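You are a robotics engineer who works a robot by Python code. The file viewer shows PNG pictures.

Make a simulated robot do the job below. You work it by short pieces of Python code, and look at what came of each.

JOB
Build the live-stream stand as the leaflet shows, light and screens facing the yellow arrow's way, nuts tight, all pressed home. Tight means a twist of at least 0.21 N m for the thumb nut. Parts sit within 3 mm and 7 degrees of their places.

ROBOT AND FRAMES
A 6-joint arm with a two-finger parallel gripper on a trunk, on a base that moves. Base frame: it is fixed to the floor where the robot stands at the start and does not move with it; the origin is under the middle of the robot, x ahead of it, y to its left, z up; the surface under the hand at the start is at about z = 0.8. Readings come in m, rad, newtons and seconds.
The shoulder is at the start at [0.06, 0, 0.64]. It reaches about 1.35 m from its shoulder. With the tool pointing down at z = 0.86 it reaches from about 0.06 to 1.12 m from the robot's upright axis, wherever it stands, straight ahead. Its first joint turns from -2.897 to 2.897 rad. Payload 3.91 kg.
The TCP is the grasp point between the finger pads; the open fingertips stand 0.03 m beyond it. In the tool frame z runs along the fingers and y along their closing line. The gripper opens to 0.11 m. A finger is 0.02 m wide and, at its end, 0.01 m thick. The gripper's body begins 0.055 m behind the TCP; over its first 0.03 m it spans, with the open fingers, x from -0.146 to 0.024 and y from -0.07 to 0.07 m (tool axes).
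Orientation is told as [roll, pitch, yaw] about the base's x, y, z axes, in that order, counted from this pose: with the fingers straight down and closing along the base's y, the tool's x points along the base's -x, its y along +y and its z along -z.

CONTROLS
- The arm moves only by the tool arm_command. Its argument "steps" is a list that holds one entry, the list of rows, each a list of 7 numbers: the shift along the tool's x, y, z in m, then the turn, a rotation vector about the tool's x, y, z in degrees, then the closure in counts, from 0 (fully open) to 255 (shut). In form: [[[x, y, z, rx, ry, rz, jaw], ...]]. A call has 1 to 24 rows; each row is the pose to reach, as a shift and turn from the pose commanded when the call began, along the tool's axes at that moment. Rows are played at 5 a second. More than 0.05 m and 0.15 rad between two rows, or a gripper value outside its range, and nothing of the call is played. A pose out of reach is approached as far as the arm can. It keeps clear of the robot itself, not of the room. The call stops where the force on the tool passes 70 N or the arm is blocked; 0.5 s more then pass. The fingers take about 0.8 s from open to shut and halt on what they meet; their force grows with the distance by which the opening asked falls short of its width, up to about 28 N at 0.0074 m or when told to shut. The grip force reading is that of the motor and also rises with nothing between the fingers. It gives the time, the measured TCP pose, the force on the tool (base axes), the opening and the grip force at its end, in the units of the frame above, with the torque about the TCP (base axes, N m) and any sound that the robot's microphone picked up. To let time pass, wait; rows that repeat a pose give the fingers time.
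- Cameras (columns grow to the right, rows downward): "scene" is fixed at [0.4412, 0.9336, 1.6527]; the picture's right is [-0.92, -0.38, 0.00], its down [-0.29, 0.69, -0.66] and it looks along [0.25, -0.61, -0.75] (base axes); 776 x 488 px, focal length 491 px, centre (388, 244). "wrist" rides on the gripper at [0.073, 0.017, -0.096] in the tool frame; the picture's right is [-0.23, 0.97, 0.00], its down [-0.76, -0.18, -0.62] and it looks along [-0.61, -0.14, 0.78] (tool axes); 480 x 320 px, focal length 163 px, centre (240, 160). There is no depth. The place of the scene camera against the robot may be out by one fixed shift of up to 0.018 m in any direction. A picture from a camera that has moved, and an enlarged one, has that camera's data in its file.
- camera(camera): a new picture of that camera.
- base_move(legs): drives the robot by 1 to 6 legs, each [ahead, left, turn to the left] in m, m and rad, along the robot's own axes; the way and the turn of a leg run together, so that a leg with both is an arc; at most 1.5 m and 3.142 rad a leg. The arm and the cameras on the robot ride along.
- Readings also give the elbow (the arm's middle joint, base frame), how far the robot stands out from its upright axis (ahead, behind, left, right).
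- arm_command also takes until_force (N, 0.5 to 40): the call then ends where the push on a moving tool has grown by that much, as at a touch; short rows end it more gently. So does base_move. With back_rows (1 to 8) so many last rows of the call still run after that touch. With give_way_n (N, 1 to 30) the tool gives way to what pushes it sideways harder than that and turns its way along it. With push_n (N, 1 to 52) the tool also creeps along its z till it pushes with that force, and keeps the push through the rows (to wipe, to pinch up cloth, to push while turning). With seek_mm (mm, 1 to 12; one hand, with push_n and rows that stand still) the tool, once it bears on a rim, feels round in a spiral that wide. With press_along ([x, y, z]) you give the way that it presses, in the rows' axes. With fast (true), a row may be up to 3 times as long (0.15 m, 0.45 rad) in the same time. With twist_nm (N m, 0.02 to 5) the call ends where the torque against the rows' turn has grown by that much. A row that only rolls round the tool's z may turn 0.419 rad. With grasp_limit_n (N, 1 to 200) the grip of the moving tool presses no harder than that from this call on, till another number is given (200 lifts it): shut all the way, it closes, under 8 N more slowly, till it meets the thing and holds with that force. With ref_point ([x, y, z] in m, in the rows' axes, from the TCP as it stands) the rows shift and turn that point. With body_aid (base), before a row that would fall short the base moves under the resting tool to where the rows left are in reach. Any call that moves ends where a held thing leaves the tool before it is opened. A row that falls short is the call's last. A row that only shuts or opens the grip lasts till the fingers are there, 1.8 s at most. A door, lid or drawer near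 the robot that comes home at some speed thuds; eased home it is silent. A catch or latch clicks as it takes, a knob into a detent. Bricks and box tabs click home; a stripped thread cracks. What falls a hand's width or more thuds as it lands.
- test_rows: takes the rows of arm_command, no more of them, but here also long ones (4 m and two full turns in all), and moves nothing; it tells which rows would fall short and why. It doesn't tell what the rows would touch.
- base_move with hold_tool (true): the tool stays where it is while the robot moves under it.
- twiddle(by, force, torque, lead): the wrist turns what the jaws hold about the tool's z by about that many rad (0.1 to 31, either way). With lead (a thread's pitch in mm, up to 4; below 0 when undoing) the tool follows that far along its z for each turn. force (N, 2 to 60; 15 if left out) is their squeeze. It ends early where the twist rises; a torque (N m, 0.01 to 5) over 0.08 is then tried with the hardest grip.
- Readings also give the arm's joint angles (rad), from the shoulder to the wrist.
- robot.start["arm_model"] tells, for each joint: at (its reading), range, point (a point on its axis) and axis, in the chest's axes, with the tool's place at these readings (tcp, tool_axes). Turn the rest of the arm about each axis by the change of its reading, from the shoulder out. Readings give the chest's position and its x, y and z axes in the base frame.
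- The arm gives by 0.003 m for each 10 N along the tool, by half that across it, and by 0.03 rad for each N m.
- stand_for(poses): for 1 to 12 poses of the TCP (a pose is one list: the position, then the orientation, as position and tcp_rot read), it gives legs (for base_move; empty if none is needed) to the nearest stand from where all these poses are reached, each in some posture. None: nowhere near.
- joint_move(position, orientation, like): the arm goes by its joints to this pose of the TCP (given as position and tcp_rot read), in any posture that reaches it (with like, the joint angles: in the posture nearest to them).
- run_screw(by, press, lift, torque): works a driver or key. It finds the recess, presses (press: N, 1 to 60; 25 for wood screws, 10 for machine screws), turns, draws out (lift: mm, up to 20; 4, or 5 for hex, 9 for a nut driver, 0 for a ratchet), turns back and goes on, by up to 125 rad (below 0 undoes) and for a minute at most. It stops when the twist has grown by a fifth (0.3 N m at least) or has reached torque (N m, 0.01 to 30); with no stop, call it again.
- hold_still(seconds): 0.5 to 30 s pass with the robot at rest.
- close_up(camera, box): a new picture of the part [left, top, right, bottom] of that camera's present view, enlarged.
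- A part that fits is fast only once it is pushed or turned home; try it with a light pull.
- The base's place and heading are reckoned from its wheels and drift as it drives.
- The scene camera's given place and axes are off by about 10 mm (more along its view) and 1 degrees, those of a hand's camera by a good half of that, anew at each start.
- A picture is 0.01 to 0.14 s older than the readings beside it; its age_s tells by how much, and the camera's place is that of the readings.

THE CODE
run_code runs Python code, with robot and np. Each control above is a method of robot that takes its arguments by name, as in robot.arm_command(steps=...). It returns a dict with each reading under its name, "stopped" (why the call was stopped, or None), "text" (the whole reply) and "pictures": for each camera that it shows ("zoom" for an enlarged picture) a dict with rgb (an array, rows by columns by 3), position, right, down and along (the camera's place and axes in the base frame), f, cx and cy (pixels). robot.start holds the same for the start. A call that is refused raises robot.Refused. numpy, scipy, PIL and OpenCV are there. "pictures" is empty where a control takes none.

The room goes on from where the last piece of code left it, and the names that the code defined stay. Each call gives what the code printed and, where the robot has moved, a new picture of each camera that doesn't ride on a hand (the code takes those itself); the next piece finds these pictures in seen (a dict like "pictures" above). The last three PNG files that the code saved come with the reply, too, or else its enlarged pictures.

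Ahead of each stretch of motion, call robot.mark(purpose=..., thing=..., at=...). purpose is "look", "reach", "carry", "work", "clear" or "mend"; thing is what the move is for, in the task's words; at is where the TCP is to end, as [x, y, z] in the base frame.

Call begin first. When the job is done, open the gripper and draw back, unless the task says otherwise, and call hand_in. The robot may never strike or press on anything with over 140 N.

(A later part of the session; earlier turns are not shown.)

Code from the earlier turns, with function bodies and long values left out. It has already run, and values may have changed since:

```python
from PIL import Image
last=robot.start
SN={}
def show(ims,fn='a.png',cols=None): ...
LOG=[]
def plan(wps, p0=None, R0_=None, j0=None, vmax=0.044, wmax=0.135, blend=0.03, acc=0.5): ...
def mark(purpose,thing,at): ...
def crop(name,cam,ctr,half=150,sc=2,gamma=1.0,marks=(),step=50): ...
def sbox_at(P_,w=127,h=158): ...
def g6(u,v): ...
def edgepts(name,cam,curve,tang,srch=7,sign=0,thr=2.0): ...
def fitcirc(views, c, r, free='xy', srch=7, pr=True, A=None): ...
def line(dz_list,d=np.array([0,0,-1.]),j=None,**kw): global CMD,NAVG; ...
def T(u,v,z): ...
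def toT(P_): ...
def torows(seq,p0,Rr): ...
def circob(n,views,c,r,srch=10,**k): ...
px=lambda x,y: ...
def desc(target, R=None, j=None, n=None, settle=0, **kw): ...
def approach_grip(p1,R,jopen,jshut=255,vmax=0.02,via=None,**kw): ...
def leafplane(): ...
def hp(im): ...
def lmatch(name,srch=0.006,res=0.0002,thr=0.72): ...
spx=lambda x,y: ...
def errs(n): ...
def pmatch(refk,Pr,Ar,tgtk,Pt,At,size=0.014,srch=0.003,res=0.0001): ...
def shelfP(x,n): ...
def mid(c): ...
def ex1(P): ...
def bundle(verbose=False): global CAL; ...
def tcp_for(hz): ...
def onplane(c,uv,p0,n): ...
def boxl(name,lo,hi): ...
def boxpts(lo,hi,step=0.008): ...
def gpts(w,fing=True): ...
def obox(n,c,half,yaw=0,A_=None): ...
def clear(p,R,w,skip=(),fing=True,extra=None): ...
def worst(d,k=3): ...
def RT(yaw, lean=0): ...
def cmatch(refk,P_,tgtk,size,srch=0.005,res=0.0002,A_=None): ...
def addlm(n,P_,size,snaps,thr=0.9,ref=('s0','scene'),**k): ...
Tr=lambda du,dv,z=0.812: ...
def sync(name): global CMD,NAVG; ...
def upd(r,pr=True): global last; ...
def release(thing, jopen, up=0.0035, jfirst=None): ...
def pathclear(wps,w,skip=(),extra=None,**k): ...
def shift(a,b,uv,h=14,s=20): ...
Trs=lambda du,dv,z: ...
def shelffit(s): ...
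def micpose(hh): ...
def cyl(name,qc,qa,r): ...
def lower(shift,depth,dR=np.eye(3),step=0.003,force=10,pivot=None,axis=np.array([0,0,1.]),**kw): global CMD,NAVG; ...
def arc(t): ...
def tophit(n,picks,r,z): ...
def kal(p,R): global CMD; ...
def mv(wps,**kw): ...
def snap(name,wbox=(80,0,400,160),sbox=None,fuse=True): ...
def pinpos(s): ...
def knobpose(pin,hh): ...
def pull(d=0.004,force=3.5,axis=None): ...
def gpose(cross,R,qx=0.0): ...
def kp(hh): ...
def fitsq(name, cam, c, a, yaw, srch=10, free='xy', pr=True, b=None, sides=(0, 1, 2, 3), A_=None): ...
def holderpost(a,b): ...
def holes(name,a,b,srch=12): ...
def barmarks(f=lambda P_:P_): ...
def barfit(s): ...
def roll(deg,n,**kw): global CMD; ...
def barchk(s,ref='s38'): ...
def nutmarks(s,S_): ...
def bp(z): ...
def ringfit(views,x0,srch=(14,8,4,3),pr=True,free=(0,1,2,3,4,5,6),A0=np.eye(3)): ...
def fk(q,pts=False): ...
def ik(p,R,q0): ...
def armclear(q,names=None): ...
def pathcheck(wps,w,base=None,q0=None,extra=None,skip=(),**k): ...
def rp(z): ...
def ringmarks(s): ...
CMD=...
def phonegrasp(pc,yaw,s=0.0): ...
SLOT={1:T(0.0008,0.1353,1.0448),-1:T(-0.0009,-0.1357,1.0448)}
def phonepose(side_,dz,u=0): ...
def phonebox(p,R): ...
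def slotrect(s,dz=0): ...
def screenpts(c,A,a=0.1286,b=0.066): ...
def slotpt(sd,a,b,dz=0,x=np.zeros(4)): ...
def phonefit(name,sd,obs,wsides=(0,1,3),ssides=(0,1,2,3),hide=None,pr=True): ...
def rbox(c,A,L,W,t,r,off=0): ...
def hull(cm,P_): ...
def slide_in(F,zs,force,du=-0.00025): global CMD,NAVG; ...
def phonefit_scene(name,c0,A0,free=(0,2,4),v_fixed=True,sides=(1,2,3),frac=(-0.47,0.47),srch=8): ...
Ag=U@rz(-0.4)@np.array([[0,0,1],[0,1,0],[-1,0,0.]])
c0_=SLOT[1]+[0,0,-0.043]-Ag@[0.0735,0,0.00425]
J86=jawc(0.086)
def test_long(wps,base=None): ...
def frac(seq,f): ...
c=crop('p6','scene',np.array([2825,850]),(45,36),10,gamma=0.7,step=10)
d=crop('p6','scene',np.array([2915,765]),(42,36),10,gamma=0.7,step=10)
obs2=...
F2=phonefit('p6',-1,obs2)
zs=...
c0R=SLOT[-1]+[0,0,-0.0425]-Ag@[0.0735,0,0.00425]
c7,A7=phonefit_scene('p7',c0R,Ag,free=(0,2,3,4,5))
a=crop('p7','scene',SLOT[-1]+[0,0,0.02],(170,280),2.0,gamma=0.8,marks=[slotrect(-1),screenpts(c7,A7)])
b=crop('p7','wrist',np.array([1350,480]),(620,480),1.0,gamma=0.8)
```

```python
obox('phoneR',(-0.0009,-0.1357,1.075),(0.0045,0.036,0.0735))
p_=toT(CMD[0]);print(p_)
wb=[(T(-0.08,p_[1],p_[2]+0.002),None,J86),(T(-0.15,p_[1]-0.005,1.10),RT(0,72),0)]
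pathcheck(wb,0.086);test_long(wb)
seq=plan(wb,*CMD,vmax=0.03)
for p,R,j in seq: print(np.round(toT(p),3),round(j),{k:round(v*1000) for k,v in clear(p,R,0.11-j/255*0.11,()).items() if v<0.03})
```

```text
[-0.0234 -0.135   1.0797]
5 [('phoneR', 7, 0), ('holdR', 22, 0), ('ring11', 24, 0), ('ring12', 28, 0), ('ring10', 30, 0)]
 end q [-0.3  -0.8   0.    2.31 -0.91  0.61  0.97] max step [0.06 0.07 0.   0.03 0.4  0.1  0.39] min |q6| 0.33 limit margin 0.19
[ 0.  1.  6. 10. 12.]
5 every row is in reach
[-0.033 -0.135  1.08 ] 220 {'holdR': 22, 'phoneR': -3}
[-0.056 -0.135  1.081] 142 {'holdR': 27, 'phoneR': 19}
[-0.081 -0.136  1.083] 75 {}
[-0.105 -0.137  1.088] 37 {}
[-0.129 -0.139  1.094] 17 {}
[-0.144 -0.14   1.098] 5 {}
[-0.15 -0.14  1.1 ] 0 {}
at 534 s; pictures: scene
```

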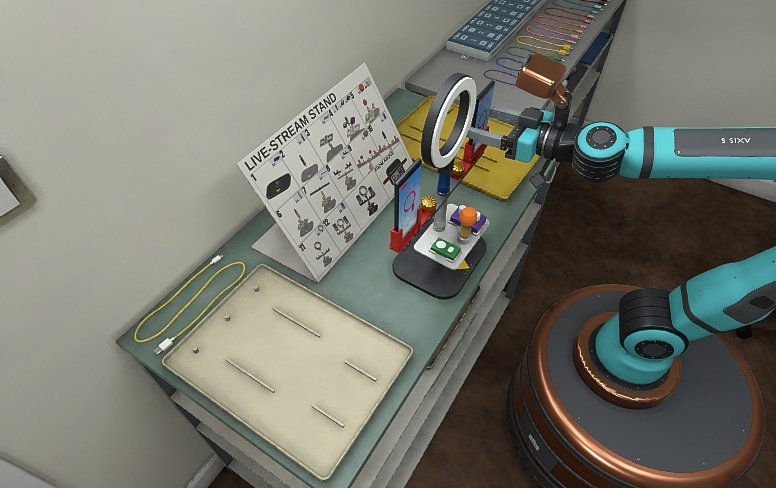

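```python
wb=[(T(-0.085,p_[1],p_[2]+0.002),None,J86),(T(-0.18,p_[1]-0.005,1.11),RT(0,68),0)]
pathcheck(wb,0.11,skip=('phoneR',),vmax=0.025)
release('phone',J86,up=0.0)
print(last['gripper_width'],last['force'])
mark('clear','phone',wb[-1][0])
r=mv(wb,vmax=0.025)
snap('f1',wbox=(120,0,480,200),sbox=(370,50,520,310))
c8,A8=phonefit_scene('f1',c0R,Ag,free=(0,2,3,4,5))
c9,A9=phonefit_scene('f1',c0_,Ag,free=(0,2,3,4,5))
a=crop('f1','scene',np.array([2660,1100]),(420,760),0.9,gamma=0.8,step=5000)
z=robot.camera(camera='wrist');Image.fromarray(z['pictures']['wrist']['rgb'][::-1,::-1]).resize((1200,800),Image.BICUBIC).save('w.png')
show([a])
```

```text
9 [('ring11', 13, 0), ('ring12', 14, 0), ('holdR', 26, 0), ('ring10', 28, 0), ('ring13', 37, 0)]
 end q [-0.4  -0.83  0.    2.28 -0.83  0.76  0.91] max step [0.05 0.04 0.   0.03 0.22 0.1  0.21] min |q6| 0.32 limit margin 0.19
0.0856 [0.6, -0.1, 0.6]
t 537.7 p [0.3951, 0.1493, 1.1081] rpy [ -0.3 -68.4 -10.7] F [-0.5, 0.5, 0.3] T [-0.04, -0.01, 0.0] w 0.1085 0.1 | None []
read-cmd [-0.4 -0.6 -1.9] [-3.2 -6.7  0.3]
cam-cmd [-1.  -0.1 -0.1] [-2.  -3.2 -2.3]
n 61 x [-0.3 -0.4  0.5 -3.6 -0.7] med 0.07 centre [-0.0054 -0.1357  1.0754] foot [-0.0009 -0.1357  1.0019] up [-0.21 -0.03] yaw -0.44
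n 72 x [-0.3  1.4  4.2  1.7  0.7] med 0.05 centre [-0.0037  0.1353  1.0767] foot [0.0004 0.1356 1.0032] up [ 0.1  -0.24] yaw -0.36
at 538 s; pictures: scene, w.png, a.png
```

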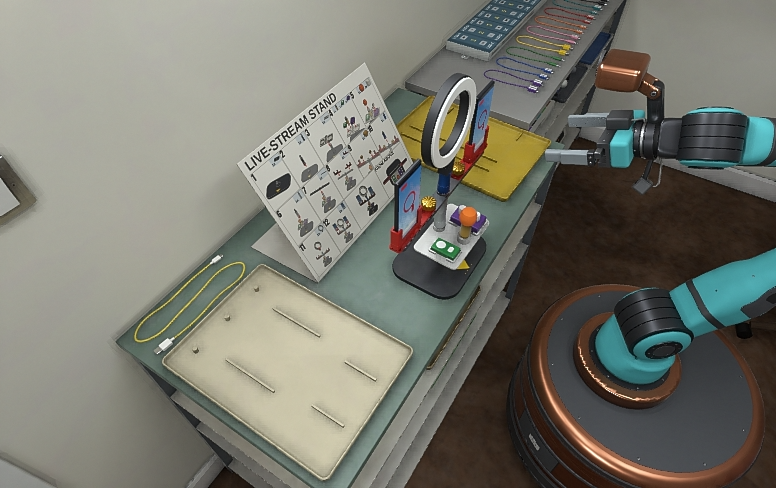

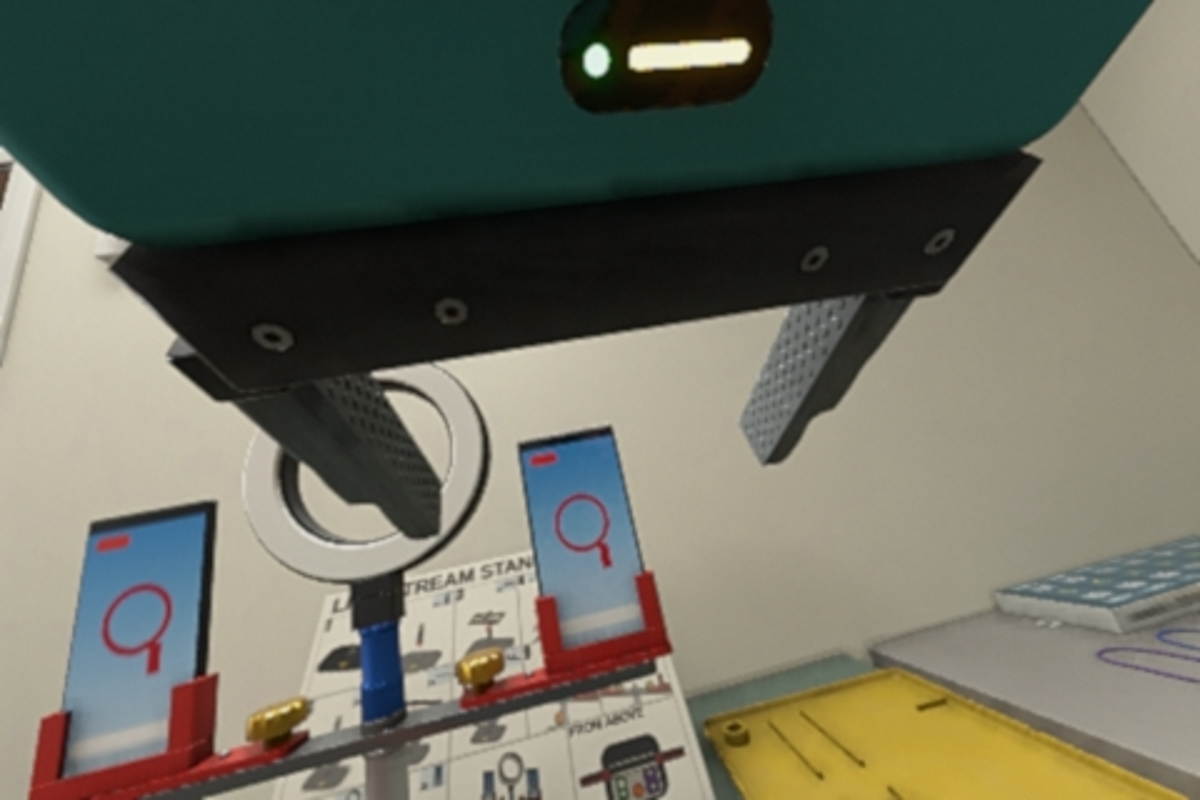

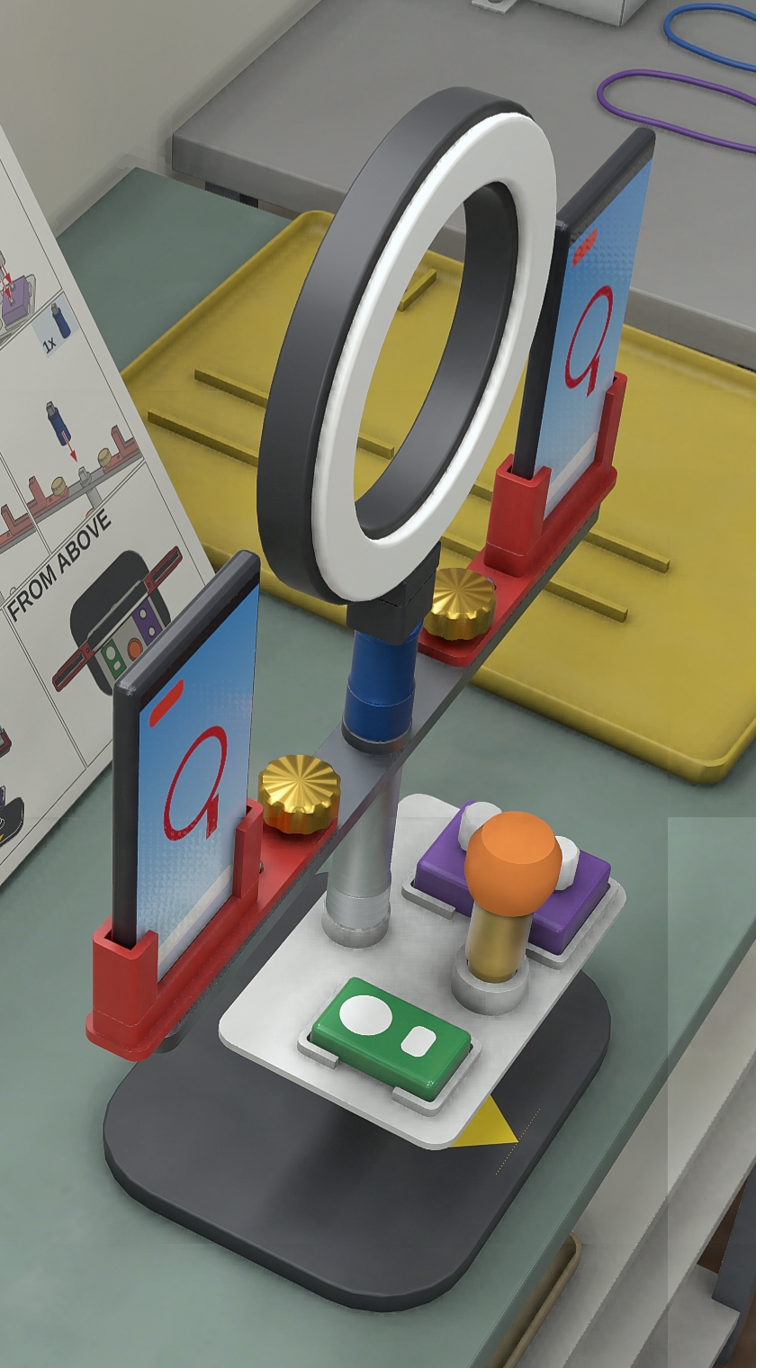

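```python
def wcrop(P_,half,sc):
    return crop('f1','wrist',P_,half,sc,gamma=0.7,step=5000)[::-1,::-1]
a=wcrop(T(0,0.0,1.01),(420,200),2.2)
Image.fromarray(np.ascontiguousarray(a)).save('w.png')
z=robot.close_up(camera='wrist',box=[150,0,230,54]);hx=z['pictures']['zoom']['rgb'][::-1,::-1]
b=crop('f1','scene',T(-0.04,0,0.92),(260,240),2.0,gamma=0.8,step=5000)
show([b,np.ascontiguousarray(hx)])
barchk('f1');
try: shelffit('f1')
except Exception as e: print(e)
print(list(SN.keys())[-30:])
```

```text
bar ends [(14.7, -24.0, 0.57), (-3.0, 6.0, 0.52), (24.0, 3.0, 0.71)]
[(-0.3, 4.3, 0.49), (1.0, 7.0, 0.84), (-4.0, 2.0, 0.71), (-2.3, -4.0, 1.0), (2.3, 1.7, 0.99), (-4.0, 1.7, 0.98)]
tilt about u,v,z [ 0.6  -1.03 -0.77] shift [-0.1 -0.   0.1] [-0.7 -0.   0.3 -0.5  0.2  0.2  0.3 -0.1 -0.5  0.2 -0.3 -0. ]
['s37', 's38', 's39', 's40', 's41', 's42', 's43', 's44', 's45', 's46', 's47', 's48', 's49', 's50', 's51', 's52', 's53', 's54', 's55', 's56', 's57', 's58', 'p1', 'p2', 'p3', 'p4', 'p5', 'p6', 'p7', 'f1']
at 538 s; pictures: w.png, a.png
```

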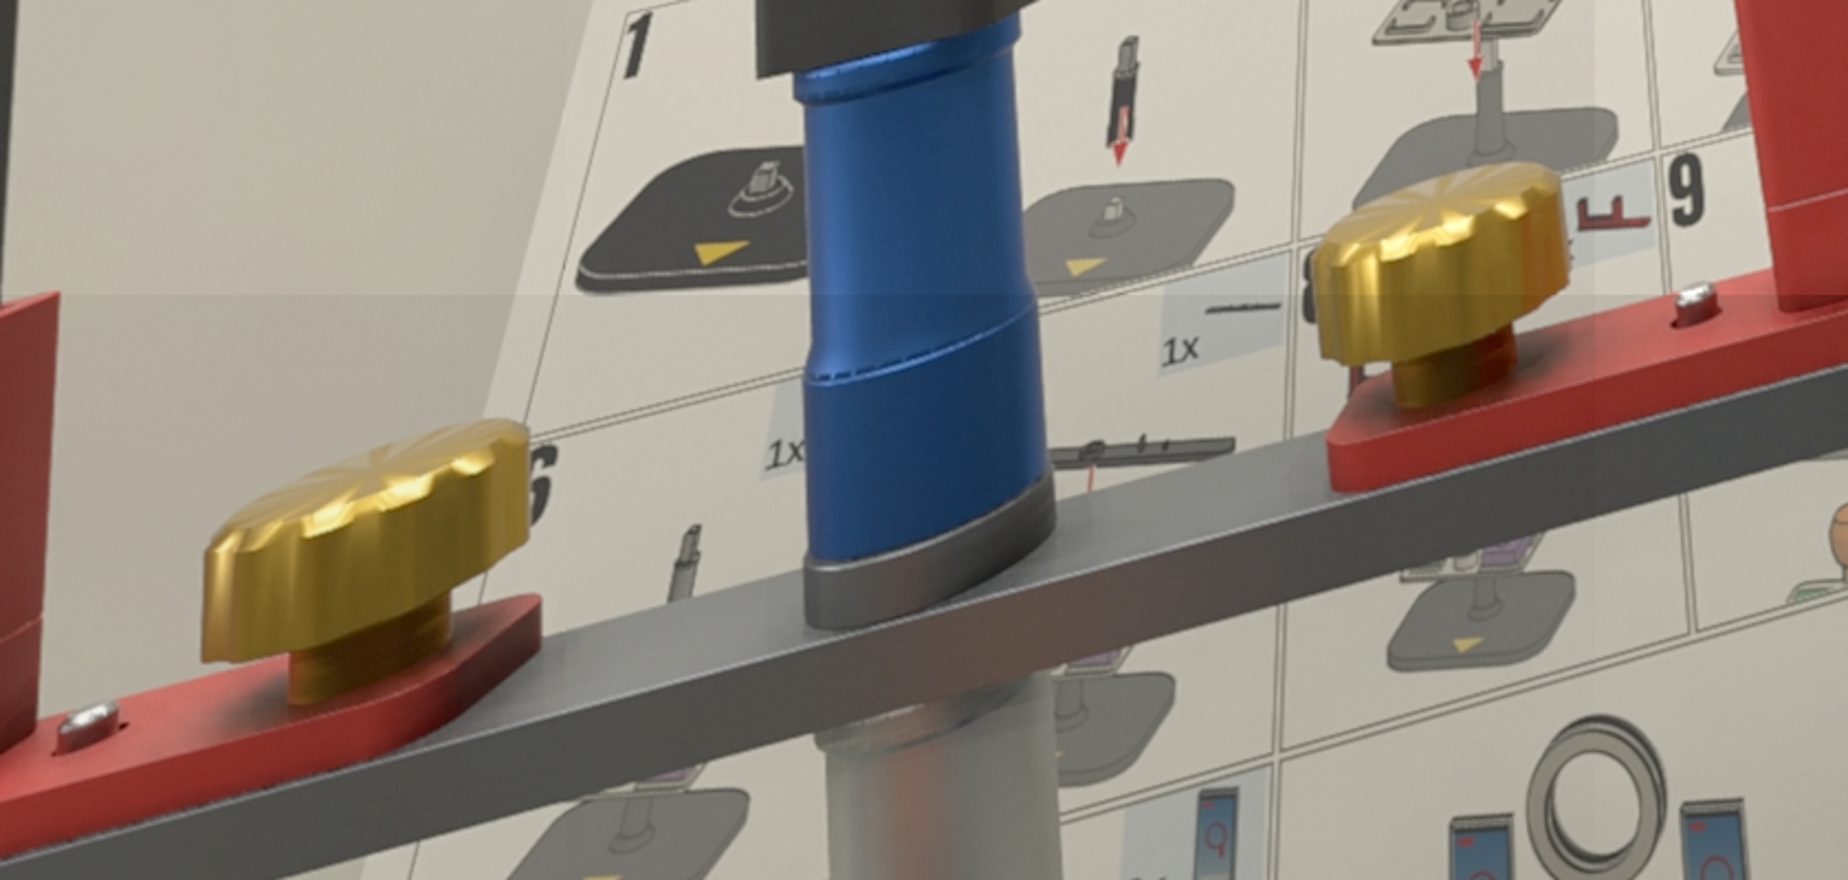

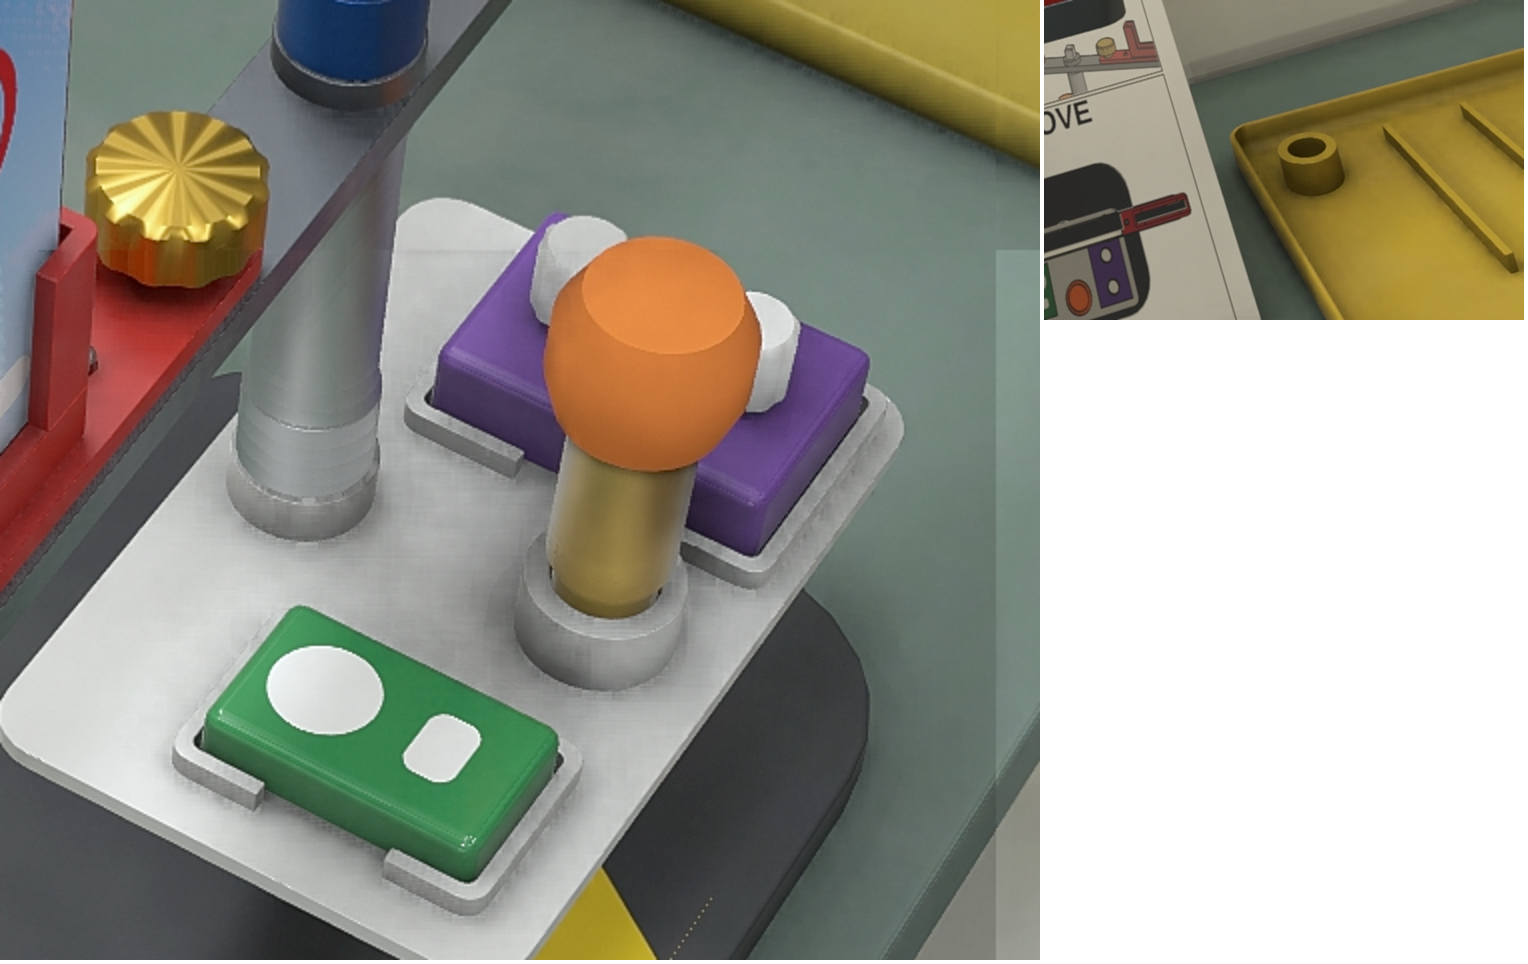

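```python
print([(round(v['t']),[l for l in v['text'].split('\n') if 'heard' in l]) for v in LOG if 'heard' in v.get('text','')])
rows=[]
for P_ in (T(0,0.058,1.02),T(0,-0.058,1.02)):
    ims=[]
    for n_ in ['s50','s52','s54','s56','s57','f1']:
        if 'scene' in SN[n_]: ims.append(crop(n_,'scene',P_,(75,65),2.0,gamma=0.8,step=5000))
    rows.append(np.hstack(ims))
Image.fromarray(np.vstack(rows)).save('w.png')
now=robot.camera(camera='scene')['pictures']['scene']['rgb'];st0=robot.start['pictures']['scene']['rgb']
dif=np.clip(np.abs(now.astype(int)-st0.astype(int)).sum(2)*2,0,255).astype('u1')
show([st0,np.dstack([dif]*3)])
```

```text
[(17, ['heard: snap']), (38, ['heard: snap']), (90, ['heard: snap']), (104, ['heard: snap']), (120, ['heard: snap']), (137, ['heard: snap']), (138, ['heard: pop']), (142, ['heard: snap']), (158, ['heard: snap']), (175, ['heard: snap']), (469, ['heard: snap']), (489, ['heard: snap'])]
at 538 s; pictures: w.png, a.png
```

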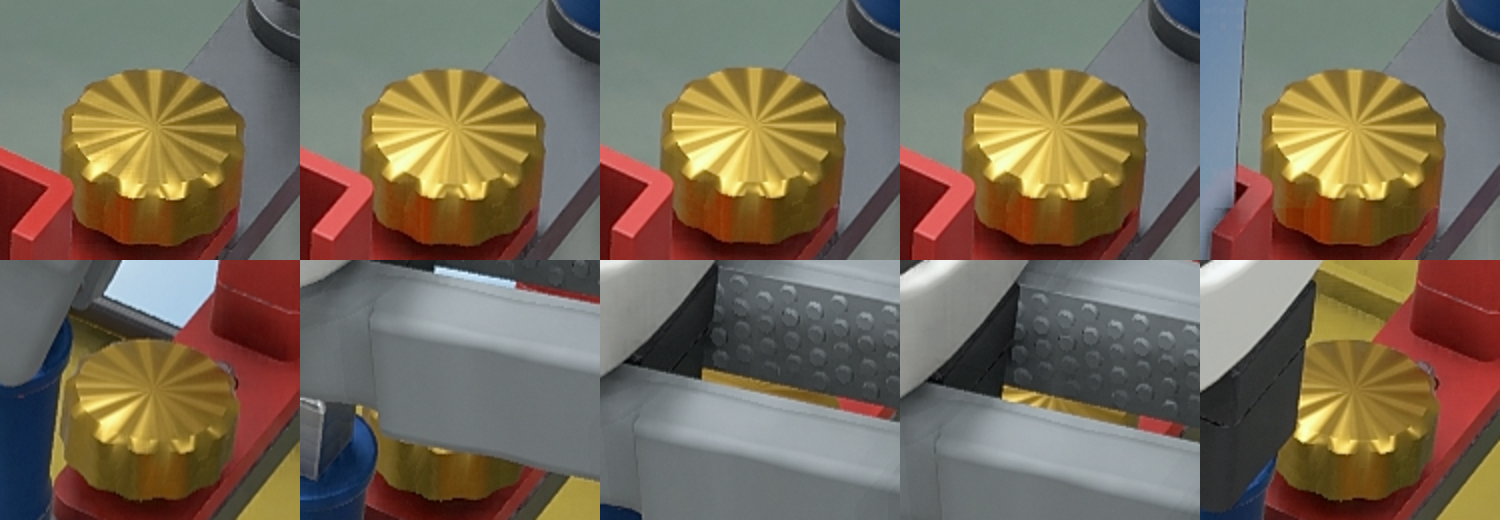

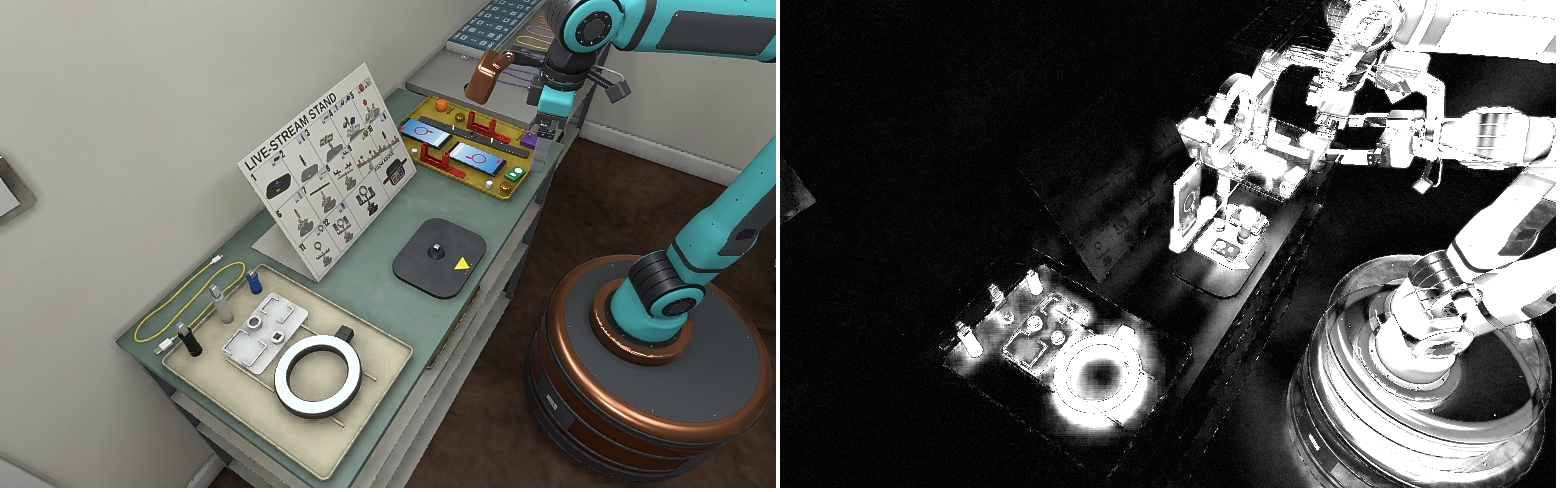

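Request:
hand_in()

```text
Handed in.
```

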